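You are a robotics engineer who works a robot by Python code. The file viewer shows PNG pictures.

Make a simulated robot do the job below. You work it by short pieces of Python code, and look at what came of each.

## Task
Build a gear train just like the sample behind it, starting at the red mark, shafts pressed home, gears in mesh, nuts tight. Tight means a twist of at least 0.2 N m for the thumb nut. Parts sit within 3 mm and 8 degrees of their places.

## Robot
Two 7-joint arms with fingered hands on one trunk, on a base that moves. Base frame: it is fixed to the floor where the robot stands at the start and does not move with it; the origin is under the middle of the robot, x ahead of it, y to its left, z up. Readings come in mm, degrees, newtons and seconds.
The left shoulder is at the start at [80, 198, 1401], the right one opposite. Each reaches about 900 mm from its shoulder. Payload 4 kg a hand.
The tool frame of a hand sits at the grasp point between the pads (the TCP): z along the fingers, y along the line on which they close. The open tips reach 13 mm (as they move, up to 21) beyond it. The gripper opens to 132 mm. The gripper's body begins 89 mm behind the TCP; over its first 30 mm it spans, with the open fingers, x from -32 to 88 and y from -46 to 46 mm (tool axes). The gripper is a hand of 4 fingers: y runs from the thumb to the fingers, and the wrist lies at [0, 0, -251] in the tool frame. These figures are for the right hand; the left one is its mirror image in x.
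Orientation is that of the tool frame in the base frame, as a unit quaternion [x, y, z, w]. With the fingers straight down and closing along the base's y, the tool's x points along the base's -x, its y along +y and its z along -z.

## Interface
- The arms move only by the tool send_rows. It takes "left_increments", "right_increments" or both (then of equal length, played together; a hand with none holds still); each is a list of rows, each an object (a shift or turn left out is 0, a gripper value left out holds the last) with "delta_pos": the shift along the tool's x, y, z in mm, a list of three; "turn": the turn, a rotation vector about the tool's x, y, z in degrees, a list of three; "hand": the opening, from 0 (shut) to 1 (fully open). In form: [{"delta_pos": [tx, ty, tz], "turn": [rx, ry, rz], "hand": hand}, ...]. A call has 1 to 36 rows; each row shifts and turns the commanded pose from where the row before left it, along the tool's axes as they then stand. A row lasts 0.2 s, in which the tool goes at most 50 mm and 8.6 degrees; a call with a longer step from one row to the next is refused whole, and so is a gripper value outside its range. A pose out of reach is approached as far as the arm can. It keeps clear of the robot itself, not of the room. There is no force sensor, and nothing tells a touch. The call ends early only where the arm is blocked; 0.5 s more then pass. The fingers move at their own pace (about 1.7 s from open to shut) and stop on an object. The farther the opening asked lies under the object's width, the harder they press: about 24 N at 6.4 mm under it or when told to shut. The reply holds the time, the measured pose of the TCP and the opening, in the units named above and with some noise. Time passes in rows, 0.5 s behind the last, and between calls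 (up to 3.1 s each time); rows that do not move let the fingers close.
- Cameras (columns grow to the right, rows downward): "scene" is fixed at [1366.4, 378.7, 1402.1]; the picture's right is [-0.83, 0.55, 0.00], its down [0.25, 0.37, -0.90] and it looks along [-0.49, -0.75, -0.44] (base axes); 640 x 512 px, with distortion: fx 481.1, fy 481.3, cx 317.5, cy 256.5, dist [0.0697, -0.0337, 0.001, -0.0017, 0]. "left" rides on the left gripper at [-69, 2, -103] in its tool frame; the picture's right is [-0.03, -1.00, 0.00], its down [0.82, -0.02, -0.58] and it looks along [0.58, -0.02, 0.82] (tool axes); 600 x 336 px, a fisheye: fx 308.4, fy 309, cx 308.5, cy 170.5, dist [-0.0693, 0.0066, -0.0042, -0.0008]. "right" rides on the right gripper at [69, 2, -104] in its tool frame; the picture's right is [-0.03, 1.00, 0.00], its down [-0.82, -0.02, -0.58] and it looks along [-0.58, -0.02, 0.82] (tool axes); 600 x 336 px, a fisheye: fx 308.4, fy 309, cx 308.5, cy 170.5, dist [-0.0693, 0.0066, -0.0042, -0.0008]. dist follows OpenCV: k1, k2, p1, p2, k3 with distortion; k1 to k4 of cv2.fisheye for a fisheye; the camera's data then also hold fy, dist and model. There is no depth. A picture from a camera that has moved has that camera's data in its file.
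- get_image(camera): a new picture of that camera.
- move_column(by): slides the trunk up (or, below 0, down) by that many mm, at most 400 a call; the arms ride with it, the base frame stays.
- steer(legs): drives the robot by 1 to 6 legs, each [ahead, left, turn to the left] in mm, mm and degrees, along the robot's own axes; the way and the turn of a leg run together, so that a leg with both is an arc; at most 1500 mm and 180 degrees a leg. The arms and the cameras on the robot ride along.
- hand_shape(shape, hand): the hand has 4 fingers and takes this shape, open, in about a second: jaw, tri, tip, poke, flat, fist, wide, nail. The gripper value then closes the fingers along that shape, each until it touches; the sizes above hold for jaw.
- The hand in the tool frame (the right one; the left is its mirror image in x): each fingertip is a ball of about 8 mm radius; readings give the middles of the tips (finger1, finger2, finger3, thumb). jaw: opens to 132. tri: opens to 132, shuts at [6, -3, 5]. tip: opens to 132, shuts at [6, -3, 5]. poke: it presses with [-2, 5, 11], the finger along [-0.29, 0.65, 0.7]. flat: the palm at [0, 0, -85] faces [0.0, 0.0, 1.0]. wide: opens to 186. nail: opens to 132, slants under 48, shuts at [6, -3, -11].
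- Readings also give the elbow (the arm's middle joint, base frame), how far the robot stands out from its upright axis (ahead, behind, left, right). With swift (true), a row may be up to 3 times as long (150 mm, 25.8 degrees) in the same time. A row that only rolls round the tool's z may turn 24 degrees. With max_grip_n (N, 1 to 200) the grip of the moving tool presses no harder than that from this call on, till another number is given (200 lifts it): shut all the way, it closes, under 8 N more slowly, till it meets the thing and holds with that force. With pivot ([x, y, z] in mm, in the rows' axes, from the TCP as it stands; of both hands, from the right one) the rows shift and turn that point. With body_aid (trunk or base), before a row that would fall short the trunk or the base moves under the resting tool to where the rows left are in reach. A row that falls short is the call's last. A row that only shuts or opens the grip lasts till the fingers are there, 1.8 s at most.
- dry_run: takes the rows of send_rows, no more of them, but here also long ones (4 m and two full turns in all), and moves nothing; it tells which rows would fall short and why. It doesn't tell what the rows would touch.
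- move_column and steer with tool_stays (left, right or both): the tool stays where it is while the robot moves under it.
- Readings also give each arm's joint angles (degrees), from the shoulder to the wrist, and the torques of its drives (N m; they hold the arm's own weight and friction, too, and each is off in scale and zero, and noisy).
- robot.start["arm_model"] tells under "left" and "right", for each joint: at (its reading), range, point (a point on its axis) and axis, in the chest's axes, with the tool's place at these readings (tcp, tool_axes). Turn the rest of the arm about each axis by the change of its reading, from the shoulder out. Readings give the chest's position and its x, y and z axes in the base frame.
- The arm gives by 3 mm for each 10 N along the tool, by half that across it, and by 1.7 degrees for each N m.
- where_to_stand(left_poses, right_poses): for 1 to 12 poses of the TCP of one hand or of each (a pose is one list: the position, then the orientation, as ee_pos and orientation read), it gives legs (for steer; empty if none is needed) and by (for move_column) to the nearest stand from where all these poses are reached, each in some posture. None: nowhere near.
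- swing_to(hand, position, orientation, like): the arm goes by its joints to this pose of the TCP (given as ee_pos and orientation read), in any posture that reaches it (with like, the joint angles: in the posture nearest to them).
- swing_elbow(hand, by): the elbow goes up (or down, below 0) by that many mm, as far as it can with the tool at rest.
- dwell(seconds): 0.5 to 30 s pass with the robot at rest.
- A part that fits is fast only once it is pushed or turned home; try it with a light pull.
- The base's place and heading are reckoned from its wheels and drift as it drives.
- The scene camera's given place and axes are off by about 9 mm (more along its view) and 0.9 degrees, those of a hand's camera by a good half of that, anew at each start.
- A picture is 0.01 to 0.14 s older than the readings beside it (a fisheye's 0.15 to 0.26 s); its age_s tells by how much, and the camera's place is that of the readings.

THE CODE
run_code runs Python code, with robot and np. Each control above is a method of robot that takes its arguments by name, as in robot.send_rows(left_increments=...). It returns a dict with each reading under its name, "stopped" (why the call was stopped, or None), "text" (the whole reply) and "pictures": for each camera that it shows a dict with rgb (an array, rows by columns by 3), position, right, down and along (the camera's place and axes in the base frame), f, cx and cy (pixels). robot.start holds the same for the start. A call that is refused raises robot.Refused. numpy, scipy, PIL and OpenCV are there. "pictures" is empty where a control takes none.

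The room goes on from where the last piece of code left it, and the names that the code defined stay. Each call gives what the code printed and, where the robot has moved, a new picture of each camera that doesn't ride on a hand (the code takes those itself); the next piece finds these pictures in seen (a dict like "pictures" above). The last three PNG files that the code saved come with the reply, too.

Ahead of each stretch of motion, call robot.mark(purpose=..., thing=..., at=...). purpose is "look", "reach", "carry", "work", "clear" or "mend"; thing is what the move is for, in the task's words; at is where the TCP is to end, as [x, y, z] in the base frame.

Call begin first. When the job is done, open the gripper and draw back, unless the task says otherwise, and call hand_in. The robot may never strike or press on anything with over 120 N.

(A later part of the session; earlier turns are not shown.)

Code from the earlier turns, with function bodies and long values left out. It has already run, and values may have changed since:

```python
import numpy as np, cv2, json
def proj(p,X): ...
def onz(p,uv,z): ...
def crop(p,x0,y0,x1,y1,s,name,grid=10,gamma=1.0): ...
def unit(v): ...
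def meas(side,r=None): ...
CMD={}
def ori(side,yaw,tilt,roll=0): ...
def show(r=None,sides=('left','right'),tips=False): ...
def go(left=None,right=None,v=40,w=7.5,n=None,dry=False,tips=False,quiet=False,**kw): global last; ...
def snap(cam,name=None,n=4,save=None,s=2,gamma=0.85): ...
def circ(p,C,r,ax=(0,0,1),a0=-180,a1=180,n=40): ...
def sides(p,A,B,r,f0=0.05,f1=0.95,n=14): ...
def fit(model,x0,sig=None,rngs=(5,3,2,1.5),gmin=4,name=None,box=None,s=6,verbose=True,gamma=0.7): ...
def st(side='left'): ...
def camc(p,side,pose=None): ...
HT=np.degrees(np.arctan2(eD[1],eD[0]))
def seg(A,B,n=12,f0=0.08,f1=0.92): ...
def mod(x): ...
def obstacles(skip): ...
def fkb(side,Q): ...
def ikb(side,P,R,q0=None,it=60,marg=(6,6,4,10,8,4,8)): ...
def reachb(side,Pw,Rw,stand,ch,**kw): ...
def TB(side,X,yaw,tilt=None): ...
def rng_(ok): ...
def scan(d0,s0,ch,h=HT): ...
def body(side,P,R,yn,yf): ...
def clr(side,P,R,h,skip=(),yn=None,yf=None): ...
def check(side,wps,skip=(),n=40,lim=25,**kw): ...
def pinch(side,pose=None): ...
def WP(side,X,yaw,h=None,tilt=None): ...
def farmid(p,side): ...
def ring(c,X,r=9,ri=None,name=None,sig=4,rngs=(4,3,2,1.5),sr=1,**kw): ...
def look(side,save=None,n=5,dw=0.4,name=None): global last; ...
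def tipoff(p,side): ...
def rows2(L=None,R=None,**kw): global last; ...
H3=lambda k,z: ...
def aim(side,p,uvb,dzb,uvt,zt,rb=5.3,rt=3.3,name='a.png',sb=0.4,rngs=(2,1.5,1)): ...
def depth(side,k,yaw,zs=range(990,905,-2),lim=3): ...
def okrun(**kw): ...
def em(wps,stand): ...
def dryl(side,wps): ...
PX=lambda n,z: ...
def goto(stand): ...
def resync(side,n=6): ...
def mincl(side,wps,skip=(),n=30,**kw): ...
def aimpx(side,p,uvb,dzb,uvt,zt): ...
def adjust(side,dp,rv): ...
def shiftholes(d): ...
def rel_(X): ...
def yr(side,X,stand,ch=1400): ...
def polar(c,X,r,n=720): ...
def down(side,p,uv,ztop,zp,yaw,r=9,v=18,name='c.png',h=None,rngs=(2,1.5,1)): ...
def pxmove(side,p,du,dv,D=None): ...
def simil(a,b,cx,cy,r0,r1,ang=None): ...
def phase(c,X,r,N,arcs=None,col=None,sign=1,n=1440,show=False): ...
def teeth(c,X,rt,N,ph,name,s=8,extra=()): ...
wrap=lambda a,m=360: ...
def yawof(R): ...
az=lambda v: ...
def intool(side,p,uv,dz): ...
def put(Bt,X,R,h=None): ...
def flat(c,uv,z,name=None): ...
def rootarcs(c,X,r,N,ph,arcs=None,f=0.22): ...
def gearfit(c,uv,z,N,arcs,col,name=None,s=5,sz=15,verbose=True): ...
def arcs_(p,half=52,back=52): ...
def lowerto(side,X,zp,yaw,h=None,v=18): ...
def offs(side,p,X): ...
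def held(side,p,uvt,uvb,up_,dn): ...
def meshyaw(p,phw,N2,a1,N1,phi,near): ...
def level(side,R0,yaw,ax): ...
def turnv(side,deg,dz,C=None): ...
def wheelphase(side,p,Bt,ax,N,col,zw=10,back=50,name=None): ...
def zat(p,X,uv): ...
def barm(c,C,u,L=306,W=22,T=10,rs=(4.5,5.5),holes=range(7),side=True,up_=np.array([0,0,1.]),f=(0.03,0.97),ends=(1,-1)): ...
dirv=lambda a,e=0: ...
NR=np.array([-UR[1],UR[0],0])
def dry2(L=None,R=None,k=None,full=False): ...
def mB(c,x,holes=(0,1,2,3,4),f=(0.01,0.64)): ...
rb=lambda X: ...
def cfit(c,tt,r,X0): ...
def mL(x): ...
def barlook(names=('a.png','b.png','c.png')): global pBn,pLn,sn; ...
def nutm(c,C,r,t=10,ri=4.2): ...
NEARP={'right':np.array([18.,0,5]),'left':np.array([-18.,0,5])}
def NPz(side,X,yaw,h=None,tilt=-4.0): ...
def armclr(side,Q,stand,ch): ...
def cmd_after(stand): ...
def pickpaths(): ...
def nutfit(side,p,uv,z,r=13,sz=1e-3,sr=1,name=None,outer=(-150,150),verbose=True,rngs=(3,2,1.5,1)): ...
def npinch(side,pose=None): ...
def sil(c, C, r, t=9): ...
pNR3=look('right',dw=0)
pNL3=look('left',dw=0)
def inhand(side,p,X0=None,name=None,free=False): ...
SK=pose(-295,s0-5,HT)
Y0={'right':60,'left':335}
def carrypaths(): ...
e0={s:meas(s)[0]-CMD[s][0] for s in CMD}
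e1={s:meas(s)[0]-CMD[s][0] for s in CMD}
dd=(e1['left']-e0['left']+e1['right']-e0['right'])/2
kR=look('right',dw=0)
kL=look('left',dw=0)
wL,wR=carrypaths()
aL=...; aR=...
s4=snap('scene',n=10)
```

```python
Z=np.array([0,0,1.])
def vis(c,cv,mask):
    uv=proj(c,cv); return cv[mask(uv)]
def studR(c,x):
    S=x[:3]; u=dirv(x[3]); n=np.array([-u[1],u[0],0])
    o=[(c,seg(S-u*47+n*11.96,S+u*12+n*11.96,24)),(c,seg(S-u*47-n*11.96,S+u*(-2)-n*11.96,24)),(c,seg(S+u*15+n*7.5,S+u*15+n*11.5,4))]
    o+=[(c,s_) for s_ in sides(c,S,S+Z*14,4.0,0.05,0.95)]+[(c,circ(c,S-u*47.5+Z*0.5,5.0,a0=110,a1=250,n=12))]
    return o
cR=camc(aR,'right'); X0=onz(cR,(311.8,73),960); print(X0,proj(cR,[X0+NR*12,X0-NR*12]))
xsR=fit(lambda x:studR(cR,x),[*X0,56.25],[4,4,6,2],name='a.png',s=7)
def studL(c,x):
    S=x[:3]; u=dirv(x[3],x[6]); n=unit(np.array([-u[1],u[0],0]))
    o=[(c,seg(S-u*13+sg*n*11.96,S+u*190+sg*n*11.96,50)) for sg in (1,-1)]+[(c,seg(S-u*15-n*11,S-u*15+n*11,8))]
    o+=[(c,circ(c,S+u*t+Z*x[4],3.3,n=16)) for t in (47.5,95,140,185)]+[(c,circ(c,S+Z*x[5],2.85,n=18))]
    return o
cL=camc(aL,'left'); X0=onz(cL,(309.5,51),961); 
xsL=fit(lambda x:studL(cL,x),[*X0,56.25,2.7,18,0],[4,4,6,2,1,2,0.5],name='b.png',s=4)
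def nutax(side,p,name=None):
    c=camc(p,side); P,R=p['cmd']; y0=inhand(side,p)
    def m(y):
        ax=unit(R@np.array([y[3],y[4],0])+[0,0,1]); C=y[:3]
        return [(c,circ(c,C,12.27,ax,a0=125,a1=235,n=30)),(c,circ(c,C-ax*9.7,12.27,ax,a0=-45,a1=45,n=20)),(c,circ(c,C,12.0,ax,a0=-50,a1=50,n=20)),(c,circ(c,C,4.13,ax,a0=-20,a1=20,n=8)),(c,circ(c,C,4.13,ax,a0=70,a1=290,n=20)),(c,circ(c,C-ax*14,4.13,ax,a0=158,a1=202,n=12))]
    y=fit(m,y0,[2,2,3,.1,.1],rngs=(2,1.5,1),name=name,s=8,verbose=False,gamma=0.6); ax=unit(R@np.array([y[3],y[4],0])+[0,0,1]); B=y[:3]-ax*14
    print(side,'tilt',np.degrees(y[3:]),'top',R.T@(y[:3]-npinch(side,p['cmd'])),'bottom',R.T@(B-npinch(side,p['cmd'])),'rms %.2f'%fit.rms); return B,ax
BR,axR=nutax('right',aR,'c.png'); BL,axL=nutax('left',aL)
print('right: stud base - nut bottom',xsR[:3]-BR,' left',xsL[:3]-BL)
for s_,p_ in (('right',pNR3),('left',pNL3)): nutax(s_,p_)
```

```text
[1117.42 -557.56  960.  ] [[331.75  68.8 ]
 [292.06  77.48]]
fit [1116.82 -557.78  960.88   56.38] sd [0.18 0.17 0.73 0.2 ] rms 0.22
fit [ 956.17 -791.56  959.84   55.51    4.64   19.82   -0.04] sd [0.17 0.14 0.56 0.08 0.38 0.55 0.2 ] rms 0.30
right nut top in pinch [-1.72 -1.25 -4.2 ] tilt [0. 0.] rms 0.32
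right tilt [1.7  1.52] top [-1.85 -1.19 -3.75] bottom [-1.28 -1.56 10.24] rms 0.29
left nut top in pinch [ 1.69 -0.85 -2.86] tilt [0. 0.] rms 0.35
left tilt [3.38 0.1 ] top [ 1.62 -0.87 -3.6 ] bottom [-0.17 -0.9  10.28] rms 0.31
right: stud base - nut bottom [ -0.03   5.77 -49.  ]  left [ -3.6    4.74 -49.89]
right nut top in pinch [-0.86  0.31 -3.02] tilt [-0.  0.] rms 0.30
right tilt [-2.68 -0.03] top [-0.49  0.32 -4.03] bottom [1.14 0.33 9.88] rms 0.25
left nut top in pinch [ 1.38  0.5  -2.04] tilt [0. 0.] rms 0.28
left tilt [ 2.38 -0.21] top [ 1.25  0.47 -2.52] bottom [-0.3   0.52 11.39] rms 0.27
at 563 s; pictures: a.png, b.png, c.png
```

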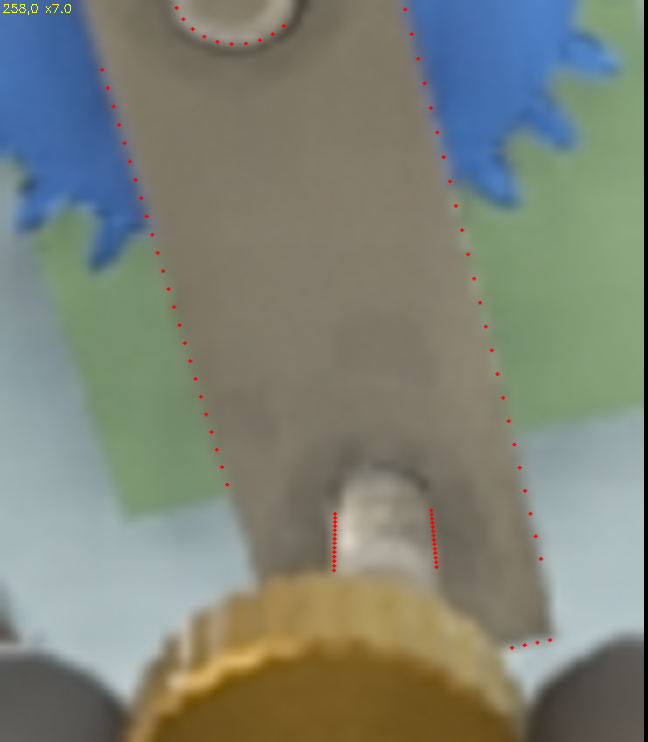

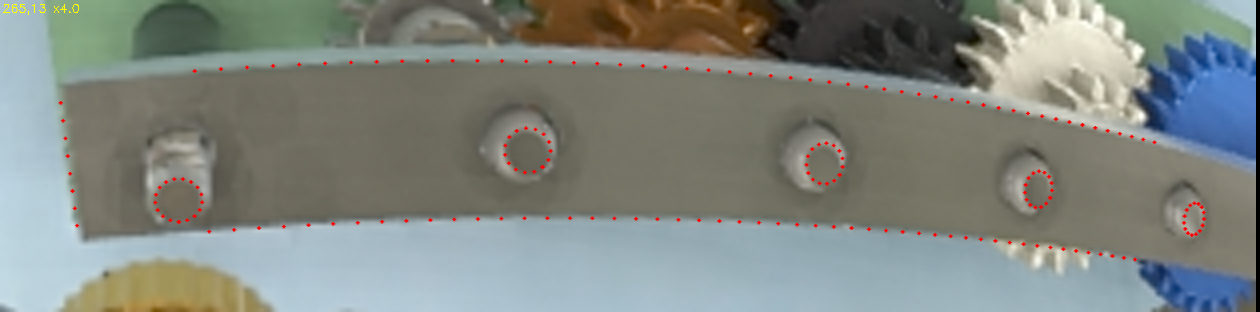

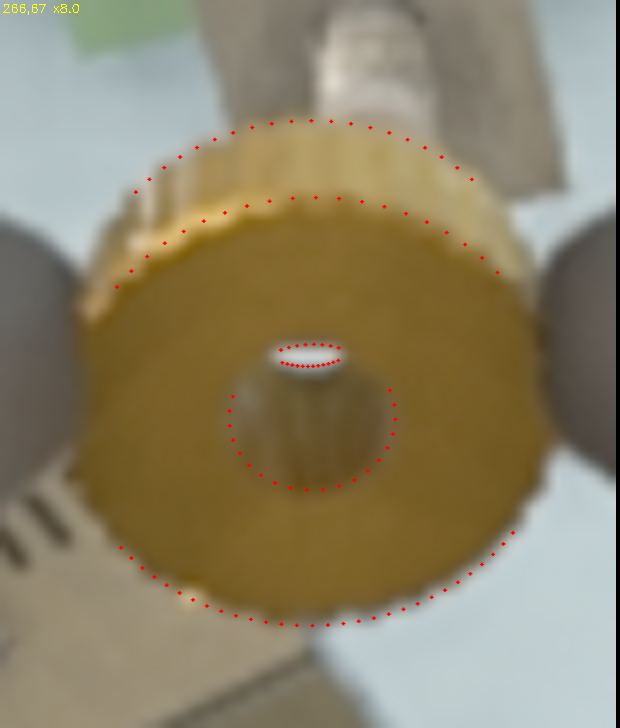

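```python
BT={'right':NEARP['right']+[-1.95,-1.56,10.2],'left':NEARP['left']+[0.4,-0.9,10.4]}
ST={'right':xsR[:3]+[0,0,19.3],'left':xsL[:3]+[0,0,19.8]}; TL={'right':-1.0,'left':-4.0}
def NB(side,X,yaw,h=None,tilt=None):
    R=ori(side,HT+yaw,TL[side] if tilt is None else tilt); return (np.array(X,float)-R@BT[side],R,h)
w={s:[NB(s,ST[s]+[0,0,16],Y0[s]),NB(s,ST[s]+[0,0,5],Y0[s])] for s in ST}
if okrun(**w,v=12):
    go(**w,v=12)
    bR=look('right'); bL=look('left',dw=0); st('right'); st('left'); nutax('right',bR); nutax('left',bL)
    crop(bR,245,0,365,150,6.5,'a.png',gamma=0.8); crop(bL,255,15,440,150,6,'b.png',gamma=0.8)
    s4=snap('scene',n=10); crop(s4,160,190,235,265,12,'c.png',gamma=0.8)
else: print(okrun.why)
```

```text
t 563.8 stopped None
left [ 971.1 -806.  1001.4] err [ 3.09 -2.93  0.17] [-0.18 -0.21  0.32] w 14.8 q [41.2, 16.7, 29.5, 67.9, 109.4, 155.4, 136.0] tq [-0.32, 14.44, 12.92, 5.76, 0.0, -0.18, 0.04]
right [1124.1 -548.4 1002.7] err [-3.   -2.69  2.04] [ 0.01 -0.11 -0.25] w 14.8 q [-57.7, 13.3, 62.1, 23.3, 136.8, 124.0, -135.3] tq [-0.92, 21.03, 18.88, 7.79, 0.0, -0.11, 0.26]
t 564.3 cam-tool [1125.54 -550.37 1003.24] rd-cmd [-2.8  -2.39  2.44] tq [-0.87, 22.08, 18.26, 7.16] w 14.8 tipz [5.1, 4.6, 5.4, 4.9] ch 1414.0
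t 564.3 cam-tool [ 972.4  -805.91 1002.16] rd-cmd [ 3.09 -2.53  0.47] tq [0.31, 14.57, 13.05, 5.79] w 14.8 tipz [4.0, 4.8, 5.4, 4.0] ch 1414.0
right nut top in pinch [-1.62 -1.34 -3.79] tilt [-0. -0.] rms 0.28
right tilt [-4.49  2.57] top [-1.56 -1.05 -4.68] bottom [-0.22 -1.68  9.24] rms 0.26
left nut top in pinch [ 1.66 -0.9  -2.88] tilt [0. 0.] rms 0.37
left tilt [4.26 0.42] top [ 1.51 -0.9  -3.97] bottom [-0.49 -1.    9.89] rms 0.29
at 564 s; pictures: scene, a.png, b.png, c.png
```

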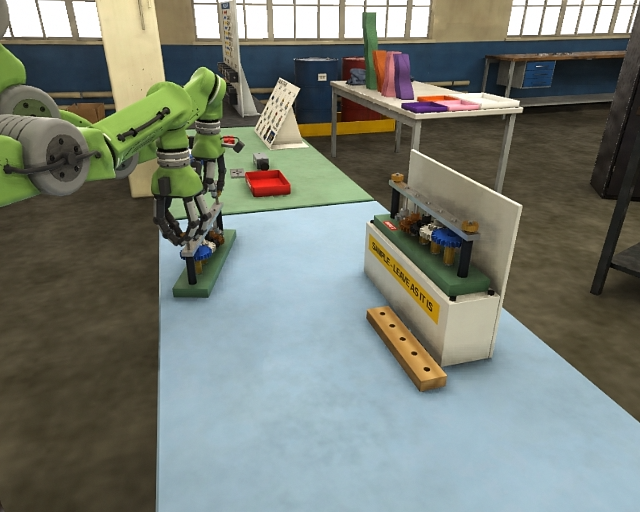

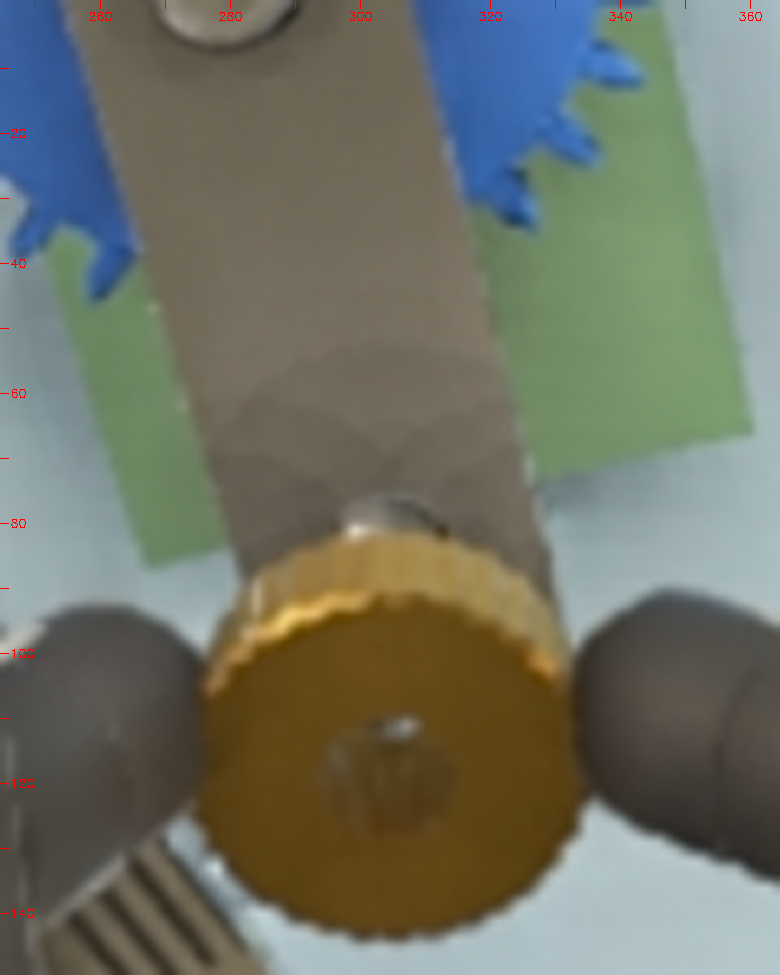

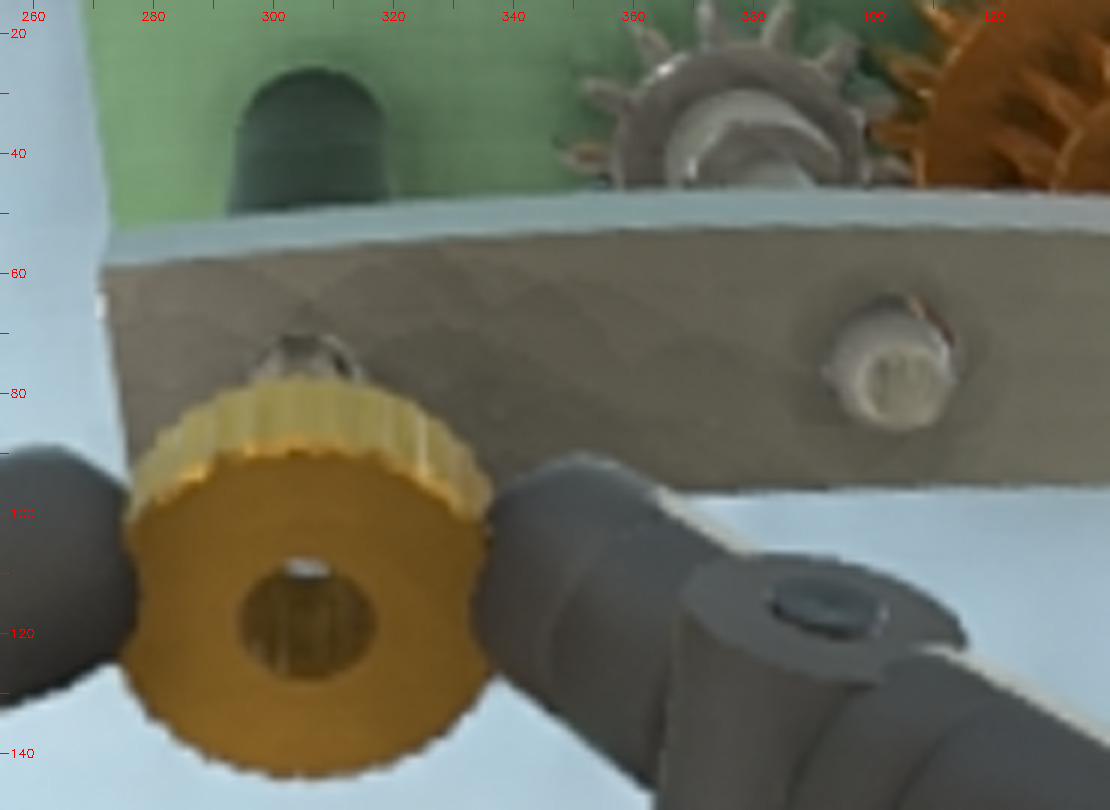

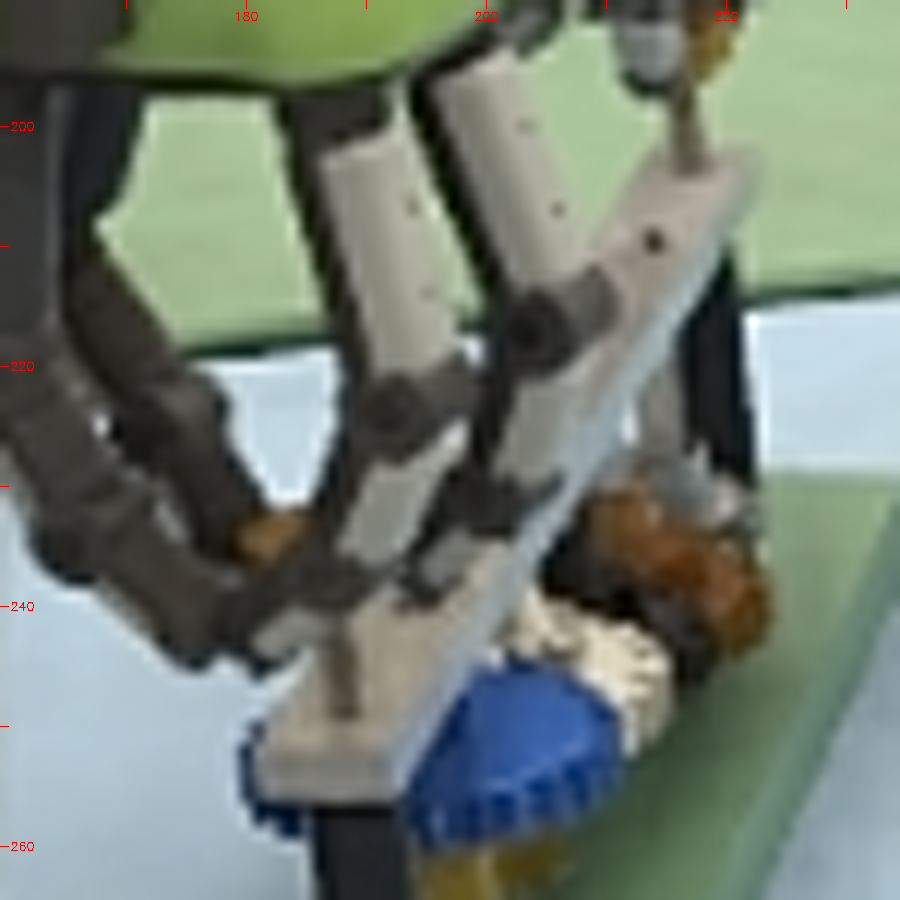

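```python
def studR2(c,x):
    S=x[:3]; u=dirv(x[3]); n=np.array([-u[1],u[0],0])
    o=[(c,seg(S-u*46+n*11.96,S+u*3+n*11.96,24)),(c,seg(S-u*46-n*11.96,S+u*(-5)-n*11.96,24))]
    return o+[(c,circ(c,S-u*47.5+Z*0.5,5.0,a0=110,a1=250,n=12))]
def studL2(c,x):
    S=x[:3]; u=dirv(x[3],x[5]); n=unit(np.array([-u[1],u[0],0]))
    o=[(c,seg(S-u*13+n*11.96,S+u*190+n*11.96,50)),(c,seg(S+u*25-n*11.96,S+u*190-n*11.96,50)),(c,seg(S-u*15-n*3,S-u*15+n*11,8))]
    return o+[(c,circ(c,S+u*t+Z*x[4],3.3,n=16)) for t in (47.5,95,140,185)]
r0=fit(lambda x:studR2(camc(aR,'right'),x),xsR,[2,2,3,1],verbose=False); cR=camc(bR,'right')
r1=fit(lambda x:studR2(cR,x),xsR,[3,3,4,1],name='a.png',s=6); dR_=(r1-r0)[:3]; print('right shift of stud in CMD frame',dR_)
cL0=camc(aL,'left'); l0=fit(lambda x:studL2(cL0,x),xsL[[0,1,2,3,4,6]],[2,2,3,1,.2,.3],verbose=False); cL=camc(bL,'left')
l1=fit(lambda x:studL2(cL,x),l0,[3,3,4,1,.2,.3],name='b.png',s=4); dL_=(l1-l0)[:3]; print('left shift',dL_)
for s,d in (('right',dR_),('left',dL_)):
    P,R=CMD[s]; print(s,'tip - nut bottom',ST[s]+d-(P+R@BT[s]),'tool',R.T@(ST[s]+d-(P+R@BT[s])))
```

```text
fit [1115.53 -558.62  962.71   56.69] sd [0.26 0.22 0.86 0.34] rms 0.28
right shift of stud in CMD frame [-1.1  -0.86  0.78]
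fit [ 955.9  -791.67  961.36   55.48    4.82   -0.03] sd [0.15 0.13 0.36 0.08 0.13 0.14] rms 0.29
left shift [-0.32 -0.12  1.56]
right tip - nut bottom [-1.1  -0.86 -4.22] tool [1.46 0.15 4.19]
left tip - nut bottom [-0.32 -0.12 -3.44] tool [-0.4   0.3   3.42]
at 564 s; pictures: a.png, b.png
```

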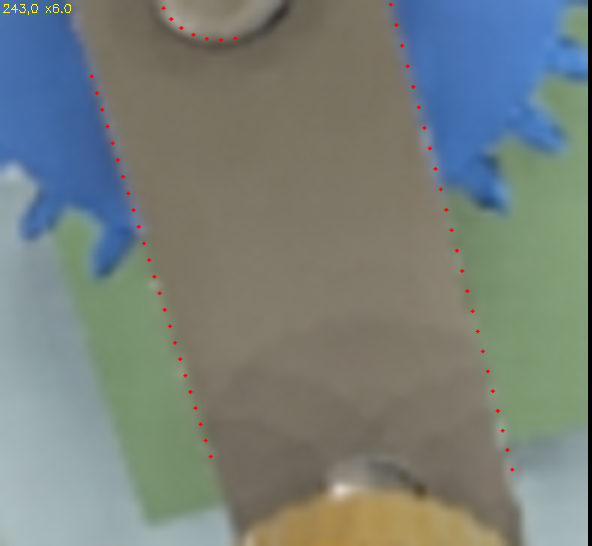

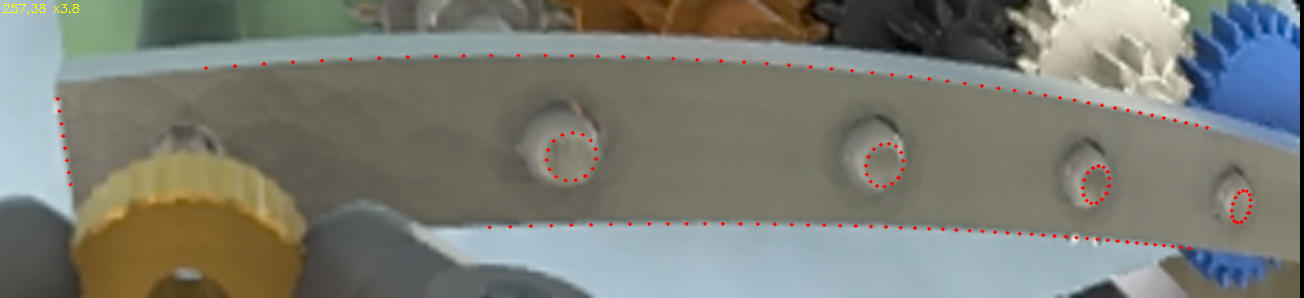

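```python
c0=camc(aR,'right'); c1=camc(bR,'right')
for dz in (0.8,1.6): print(dz,onz(c1,(305.6,75.3),960.9+dz)-onz(c0,(311.6,65.4),960.9), onz(c1,(278.5,7.0),961.4+dz)-onz(c0,(291,6.4),961.4), 'plate corners',onz(c1,(360.4,66.2),879+dz)-onz(c0,(360.8,55.2),879),onz(c1,(267.2,87),879+dz)-onz(c0,(275.6,73.8),879))
print(aR['tool'][0]-aR['cmd'][0],bR['tool'][0]-bR['cmd'][0])
```

```text
0.8 [-1.83 -0.42  0.8 ] [-0.7  -1.15  0.8 ] plate corners [-0.72 -1.12  0.8 ] [-1.06 -1.1   0.8 ]
1.6 [-2.03 -0.6   1.6 ] [-0.81 -1.14  1.6 ] plate corners [-0.8  -1.39  1.6 ] [-1.36 -1.22  1.6 ]
[-3.01 -3.11  3.86] [-2.8  -2.39  2.44]
at 564 s; pictures: none, as the robot has not moved
```

```python
ST['right']=ST['right']+[-1.1,-1.0,1.2]; ST['left']=ST['left']+dL_
w={s:[NB(s,ST[s]+[0,0,2.5],Y0[s]),NB(s,ST[s]+[0,0,-3.0],Y0[s])] for s in ST}
go(**w,v=2.5)
def nutlook(tag=None):
    global nR,nL
    nR=look('right'); nL=look('left',dw=0); st('right'); st('left'); inhand('right',nR); inhand('left',nL)
    crop(nR,245,30,375,160,6.5,'a.png',gamma=0.6); crop(nL,245,30,415,160,6,'b.png',gamma=0.6)
    s4=snap('scene',n=10); crop(s4,160,180,240,265,11,'c.png',gamma=0.8)
nutlook()
l2=fit(lambda x:studL2(camc(nL,'left'),x),l1,[3,3,4,1,.2,.3],rngs=(4,3,2,1.5)); print(l2-l1)
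r2=fit(lambda x:studR2(camc(nR,'right'),x),r1,[3,3,4,1],rngs=(4,3,2,1.5)); print(r2-r1)
```

```text
t 565.8 stopped None
left [ 972.  -805.9  996.3] err [ 4.31 -2.71  1.51] [-0.18 -0.21  0.32] w 14.8 q [41.3, 17.2, 27.6, 68.6, 111.0, 153.6, 137.5] tq [0.16, 13.74, 13.56, 6.24, -0.24, -0.16, -0.05]
right [1124.6 -550.   996.8] err [-1.4  -3.29  2.94] [ 0.01 -0.11 -0.25] w 14.8 q [-57.8, 13.9, 60.7, 23.5, 137.5, 122.8, -134.5] tq [-0.81, 20.98, 18.42, 7.52, 0.04, -0.06, 0.22]
t 566.3 cam-tool [1124.1  -551.29  995.8 ] rd-cmd [-1.4  -3.09  2.64] tq [-0.95, 22.03, 18.44, 7.37] w 14.8 tipz [5.1, 4.6, 5.4, 4.9] ch 1414.0
t 566.3 cam-tool [ 972.36 -805.3   996.52] rd-cmd [ 4.41 -2.81  1.61] tq [0.4, 14.03, 13.59, 5.7] w 14.8 tipz [4.0, 4.8, 5.4, 4.0] ch 1414.0
right nut top in pinch [-1.78 -1.15 -3.96] tilt [-0.  0.] rms 0.30
left nut top in pinch [ 1.66 -0.97 -2.42] tilt [0. 0.] rms 0.37
fit [ 955.71 -791.08  961.1    55.53    4.93    0.04] sd [0.14 0.12 0.34 0.08 0.13 0.14] rms 0.28
[-0.19  0.59 -0.26  0.05  0.11  0.07]
fit [1115.12 -557.74  962.62   56.66] sd [0.21 0.17 0.75 0.29] rms 0.29
[-0.41  0.88 -0.09 -0.03]
at 566 s; pictures: scene, a.png, b.png, c.png
```

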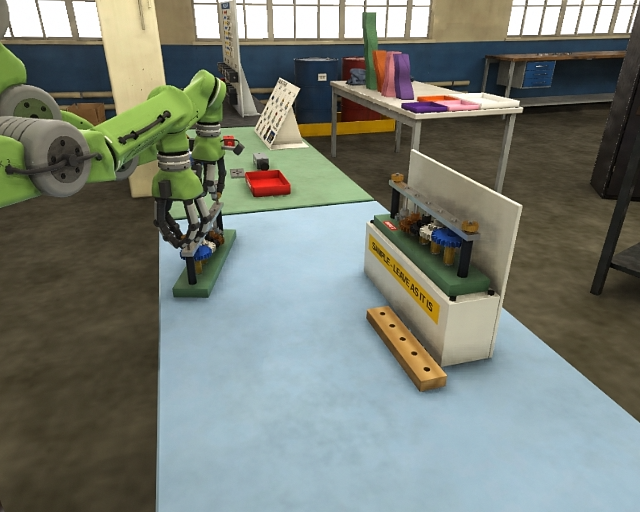

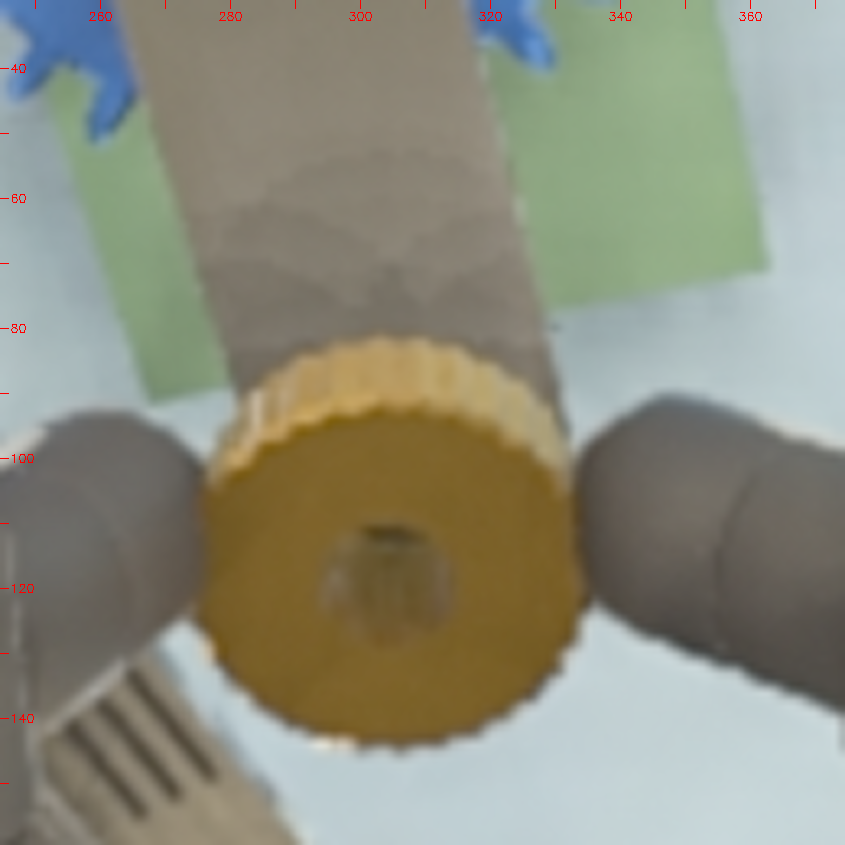

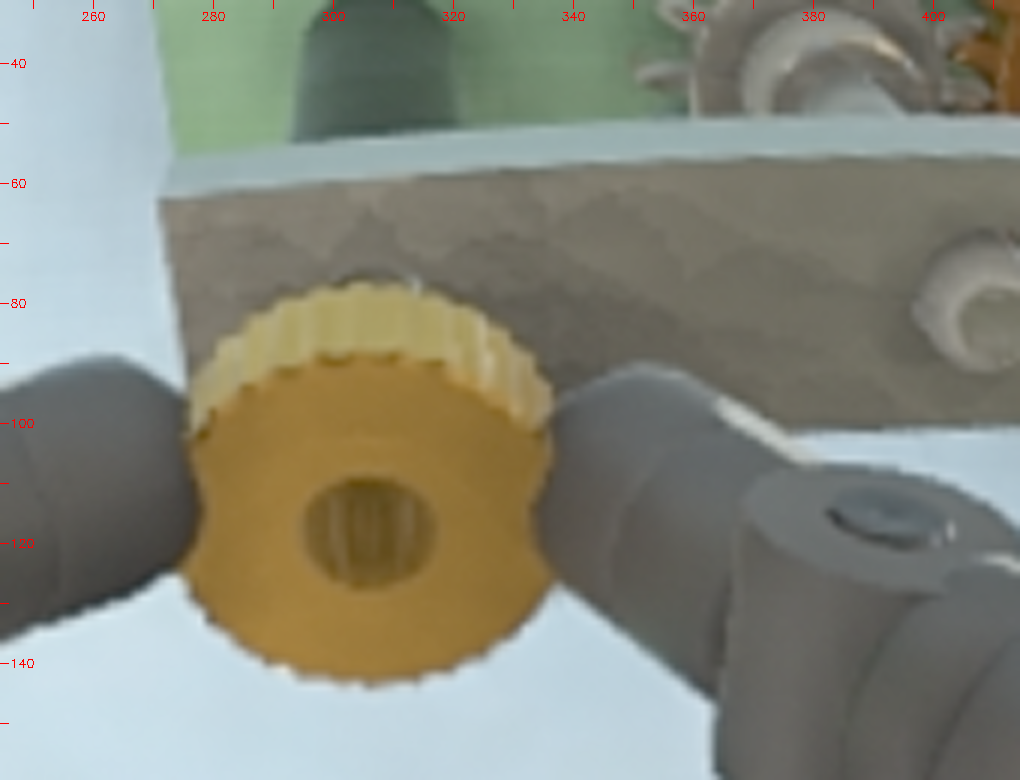

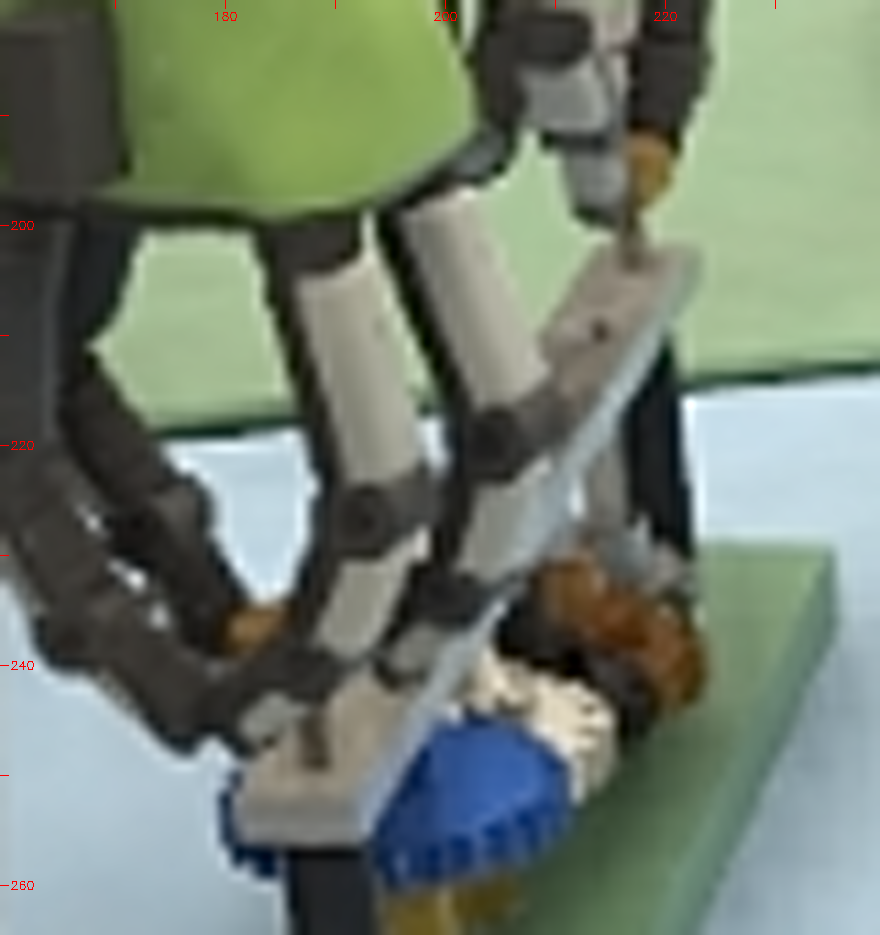

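```python
ST['right']=ST['right']+[-0.3,0.7,0]; ST['left']=ST['left']+[-0.2,0.5,0]
w={s:[NB(s,ST[s]+[0,0,-5.5],Y0[s])] for s in ST}
go(**w,v=2.5,n=2)
nutlook()
l3=fit(lambda x:studL2(camc(nL,'left'),x),l1,[3,3,4,1,.2,.3],rngs=(4,3,2,1.5)); print(l3-l1)
r3=fit(lambda x:studR2(camc(nR,'right'),x),r1,[3,3,4,1],rngs=(4,3,2,1.5)); print(r3-r1)
```

```text
t 566.9 stopped None
left [ 970.5 -805.6  993.3] err [ 3.01 -2.91  1.01] [-0.29 -0.17  0.31] w 14.8 q [41.1, 17.5, 26.8, 68.9, 111.5, 152.8, 138.3] tq [-0.16, 14.12, 13.34, 6.24, -0.05, -0.1, 0.01]
right [1124.4 -549.3  993. ] err [-1.3  -3.29  1.64] [ 0.01 -0.11 -0.25] w 14.8 q [-57.7, 14.0, 60.3, 23.6, 137.8, 122.4, -134.4] tq [-0.6, 21.35, 18.83, 7.69, -0.03, -0.25, 0.25]
t 567.4 cam-tool [1124.67 -550.18  994.2 ] rd-cmd [-1.3  -3.29  1.74] tq [-0.7, 21.96, 18.73, 7.57] w 14.8 tipz [5.1, 4.6, 5.4, 4.9] ch 1414.0
t 567.4 cam-tool [ 972.05 -805.67  992.85] rd-cmd [ 2.91 -2.81  1.11] tq [0.31, 13.81, 13.15, 5.91] w 14.8 tipz [4.0, 4.8, 5.4, 4.0] ch 1414.0
right nut top in pinch [-1.85 -1.27 -3.96] tilt [-0.  0.] rms 0.32
left nut top in pinch [ 1.66 -0.88 -2.9 ] tilt [0. 0.] rms 0.36
fit [ 956.11 -791.71  961.27   55.51    4.95    0.03] sd [0.15 0.13 0.34 0.08 0.13 0.14] rms 0.27
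[ 0.21 -0.03 -0.09  0.03  0.13  0.05]
fit [1115.7  -557.77  962.35   56.49] sd [0.19 0.16 0.77 0.28] rms 0.33
[ 0.16  0.85 -0.36 -0.2 ]
at 567 s; pictures: scene, a.png, b.png, c.png
```

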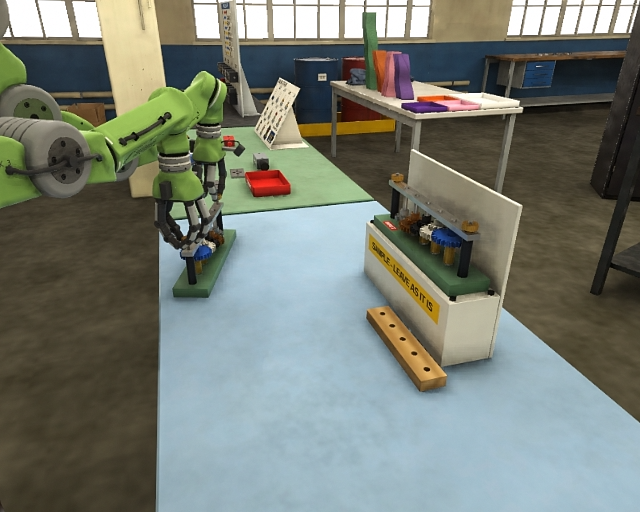

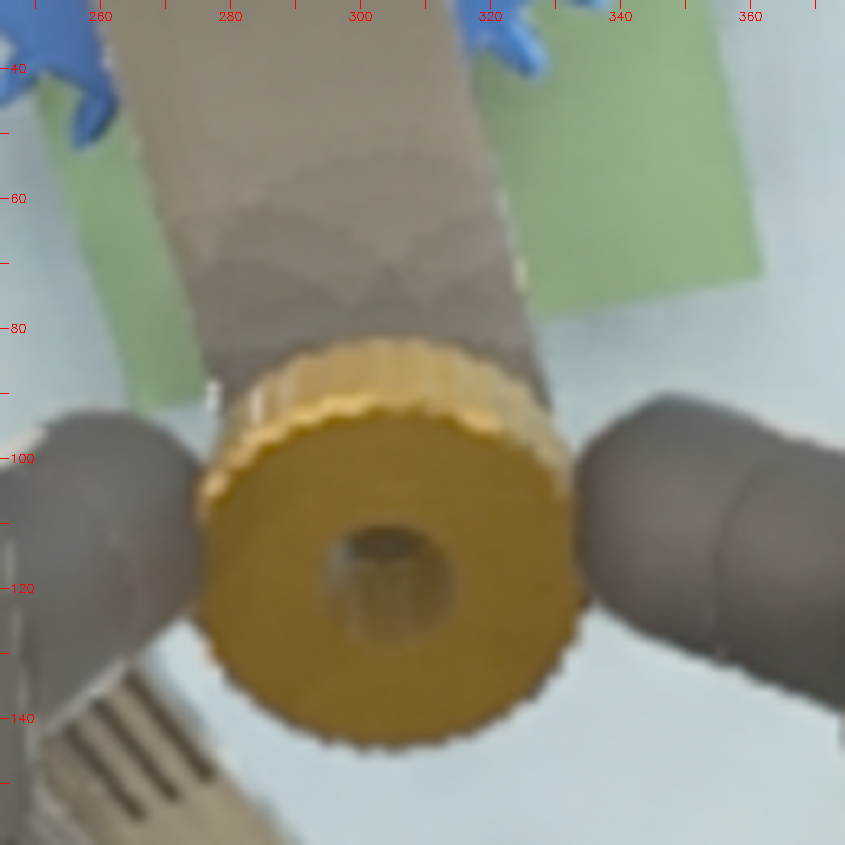

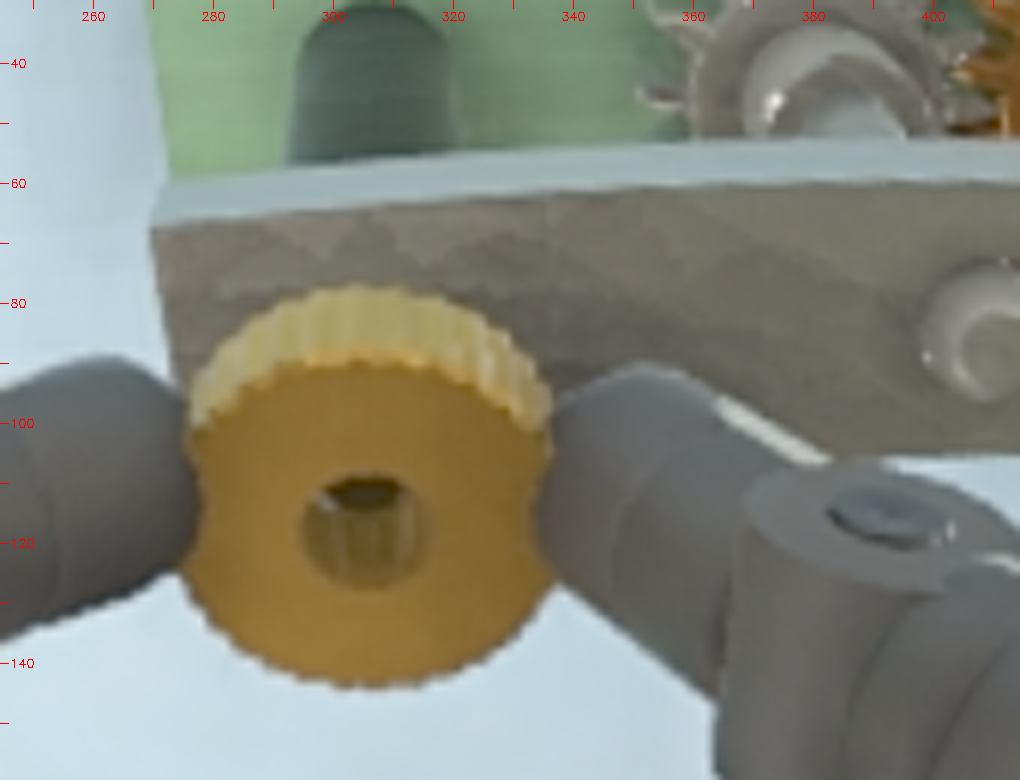

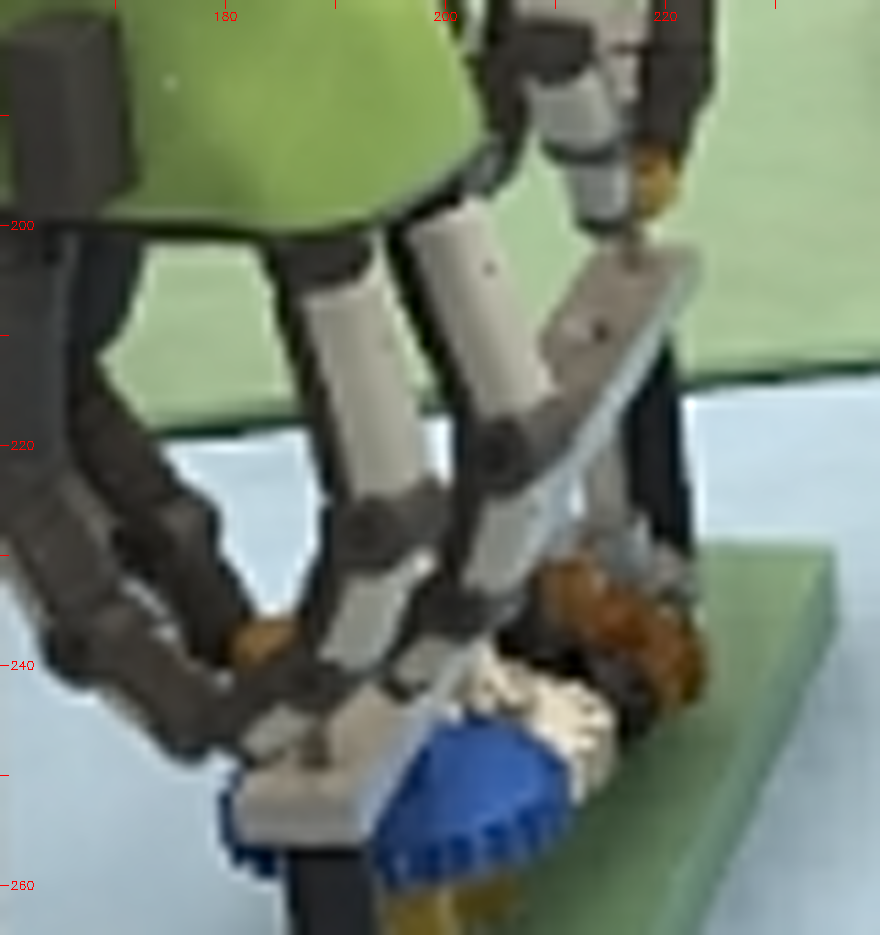

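```python
w={s:[NB(s,ST[s]+[0,0,-9],Y0[s])] for s in ST}
go(**w,v=2.5,n=2)
nutlook()
l3=fit(lambda x:studL2(camc(nL,'left'),x),l1,[3,3,4,1,.2,.3],rngs=(4,3,2,1.5)); print(l3-l1)
r3=fit(lambda x:studR2(camc(nR,'right'),x),r1,[3,3,4,1],rngs=(4,3,2,1.5)); print(r3-r1)
```

```text
t 568.2 stopped None
left [ 971.8 -805.4  989. ] err [ 4.31 -2.71  0.21] [ 0.   -0.03  0.42] w 14.8 q [41.1, 17.6, 25.8, 69.3, 112.4, 151.9, 139.2] tq [-0.14, 13.76, 13.34, 6.14, -0.09, -0.06, -0.04]
right [1124.1 -549.9  990. ] err [-1.6  -3.89  2.14] [ 0.01 -0.11 -0.25] w 14.8 q [-57.7, 13.9, 59.7, 23.8, 138.1, 121.8, -134.0] tq [-0.87, 22.03, 18.57, 7.55, 0.01, -0.27, 0.28]
t 568.7 cam-tool [1124.14 -549.8   989.96] rd-cmd [-1.6  -3.99  2.24] tq [-0.69, 21.44, 18.63, 7.35] w 14.8 tipz [5.1, 4.6, 5.4, 4.9] ch 1414.0
t 568.7 cam-tool [ 971.79 -805.51  989.08] rd-cmd [ 4.21 -2.71  0.21] tq [0.13, 13.82, 13.21, 5.68] w 14.8 tipz [4.0, 4.8, 5.4, 4.0] ch 1414.0
right nut top in pinch [-1.83 -1.48 -3.82] tilt [-0.  0.] rms 0.33
left nut top in pinch [ 1.61 -0.87 -3.05] tilt [0. 0.] rms 0.33
fit [ 955.94 -791.65  961.52   55.49    4.94    0.04] sd [0.15 0.13 0.34 0.08 0.13 0.14] rms 0.26
[0.04 0.03 0.17 0.   0.12 0.06]
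fit [1115.81 -557.81  961.21   56.72] sd [0.17 0.16 0.8  0.25] rms 0.31
[ 0.28  0.81 -1.5   0.03]
at 569 s; pictures: scene, a.png, b.png, c.png
```

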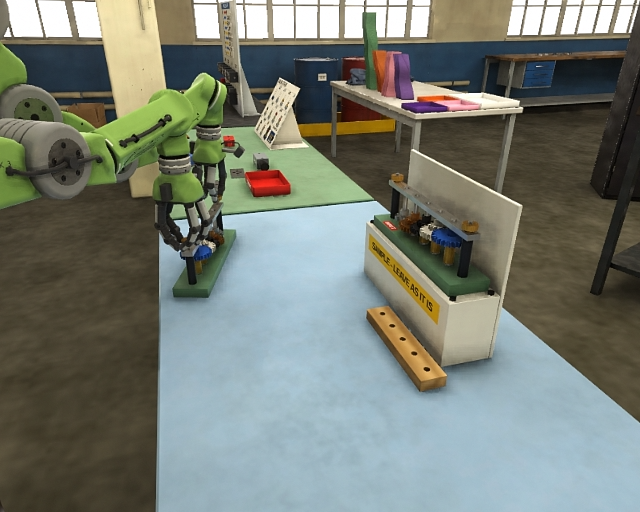

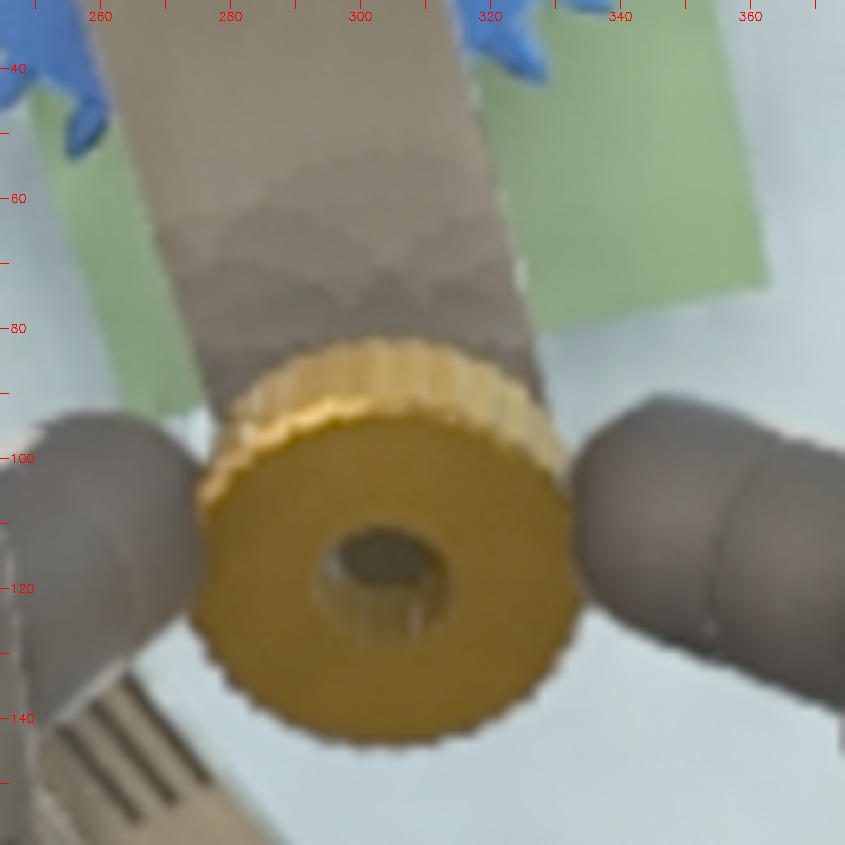

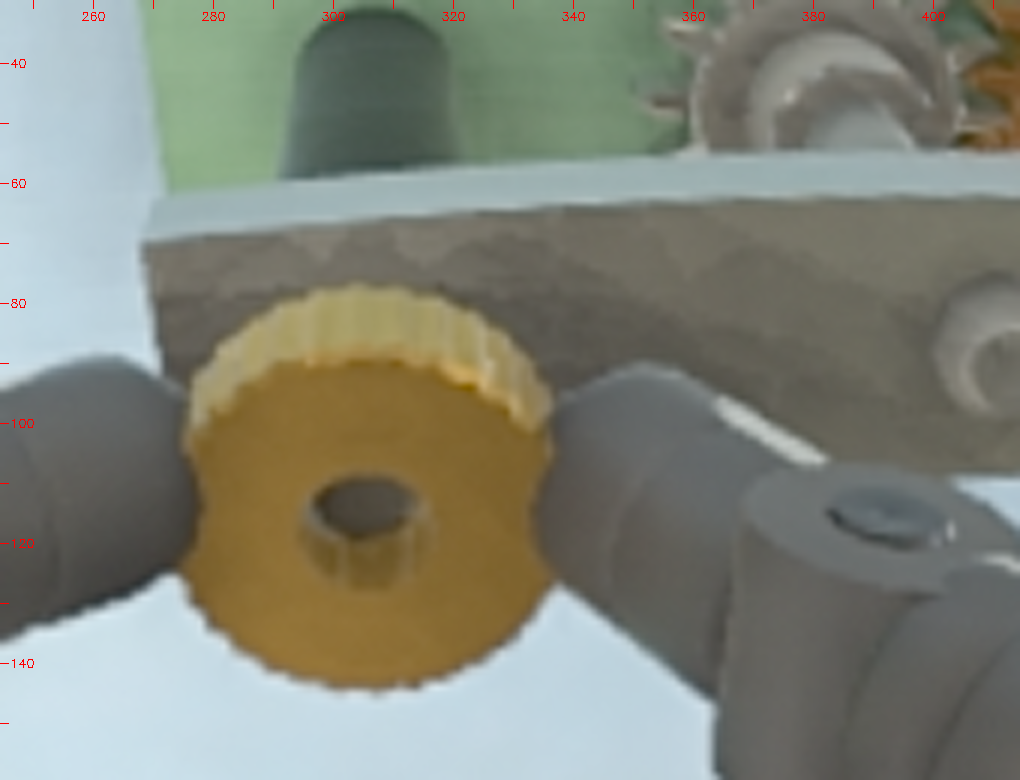

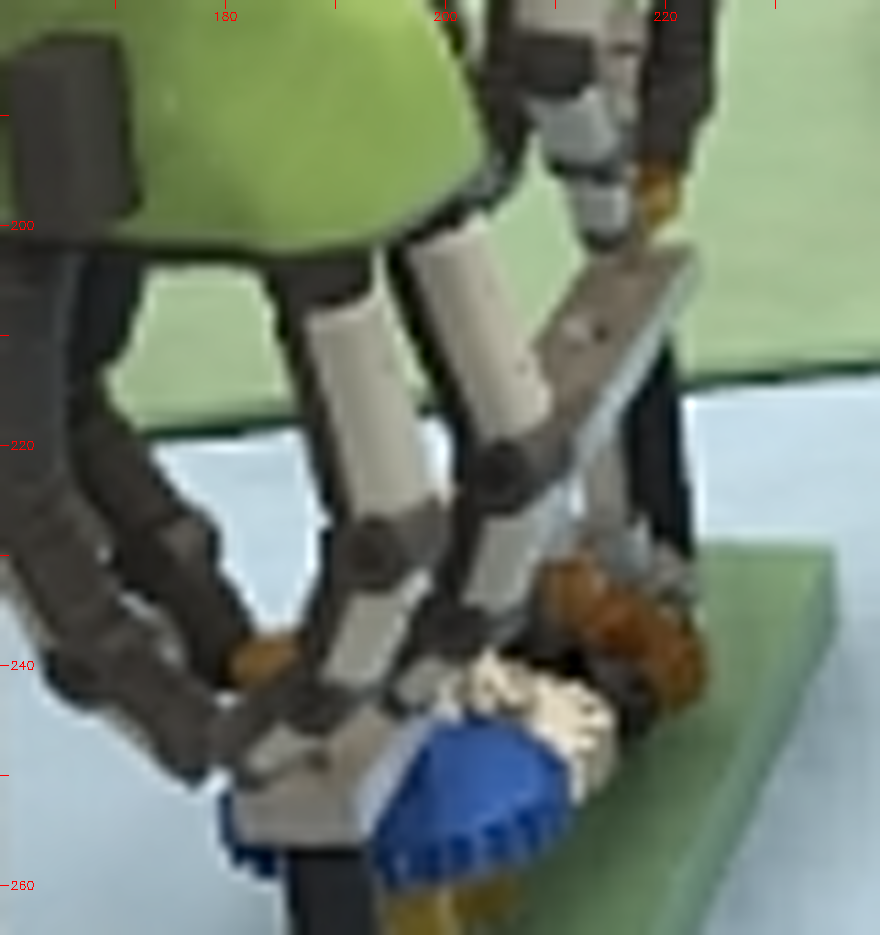

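```python
w={s:[NB(s,ST[s]+[0,0,-13],Y0[s])] for s in ST}
go(**w,v=2.5,n=2)
nutlook()
l3=fit(lambda x:studL2(camc(nL,'left'),x),l1,[3,3,4,1,.2,.3],rngs=(4,3,2,1.5)); print(l3-l1)
r3=fit(lambda x:studR2(camc(nR,'right'),x),r1,[3,3,4,1],rngs=(4,3,2,1.5)); print(r3-r1)
```

```text
t 569.4 stopped None
left [ 970.4 -805.2  986.5] err [ 2.91 -2.51  1.71] [-0.18 -0.21  0.32] w 14.7 q [41.1, 17.9, 25.0, 69.6, 113.2, 150.9, 140.0] tq [1.02, 13.18, 13.09, 5.83, -0.25, -0.01, -0.13]
right [1122.7 -548.8  986.3] err [-3.   -2.79  2.44] [ 0.01 -0.11 -0.25] w 14.8 q [-57.7, 14.1, 59.1, 23.9, 138.5, 121.2, -133.7] tq [-0.7, 21.59, 19.02, 7.74, -0.21, -0.31, 0.26]
t 569.9 cam-tool [1123.14 -550.67  984.38] rd-cmd [-3.   -2.79  1.94] tq [0.14, 21.01, 18.67, 7.67] w 14.7 tipz [5.0, 4.6, 5.4, 4.9] ch 1414.0
t 569.9 cam-tool [ 970.66 -805.09  986.99] rd-cmd [ 3.21 -2.61  1.71] tq [0.5, 13.52, 12.25, 5.5] w 14.7 tipz [3.8, 4.8, 5.4, 3.9] ch 1414.0
right nut top in pinch [-2.03 -1.39 -4.2 ] tilt [-0.  0.] rms 0.29
left nut top in pinch [ 1.27 -0.7  -3.42] tilt [0. 0.] rms 0.29
fit [ 956.23 -791.38  960.59   55.49    4.93    0.03] sd [0.18 0.12 0.36 0.08 0.13 0.14] rms 0.25
[ 0.33  0.29 -0.77  0.    0.11  0.06]
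fit [1116.02 -557.26  961.55   56.65] sd [0.17 0.15 0.68 0.24] rms 0.28
[ 0.49  1.36 -1.16 -0.05]
at 570 s; pictures: scene, a.png, b.png, c.png
```

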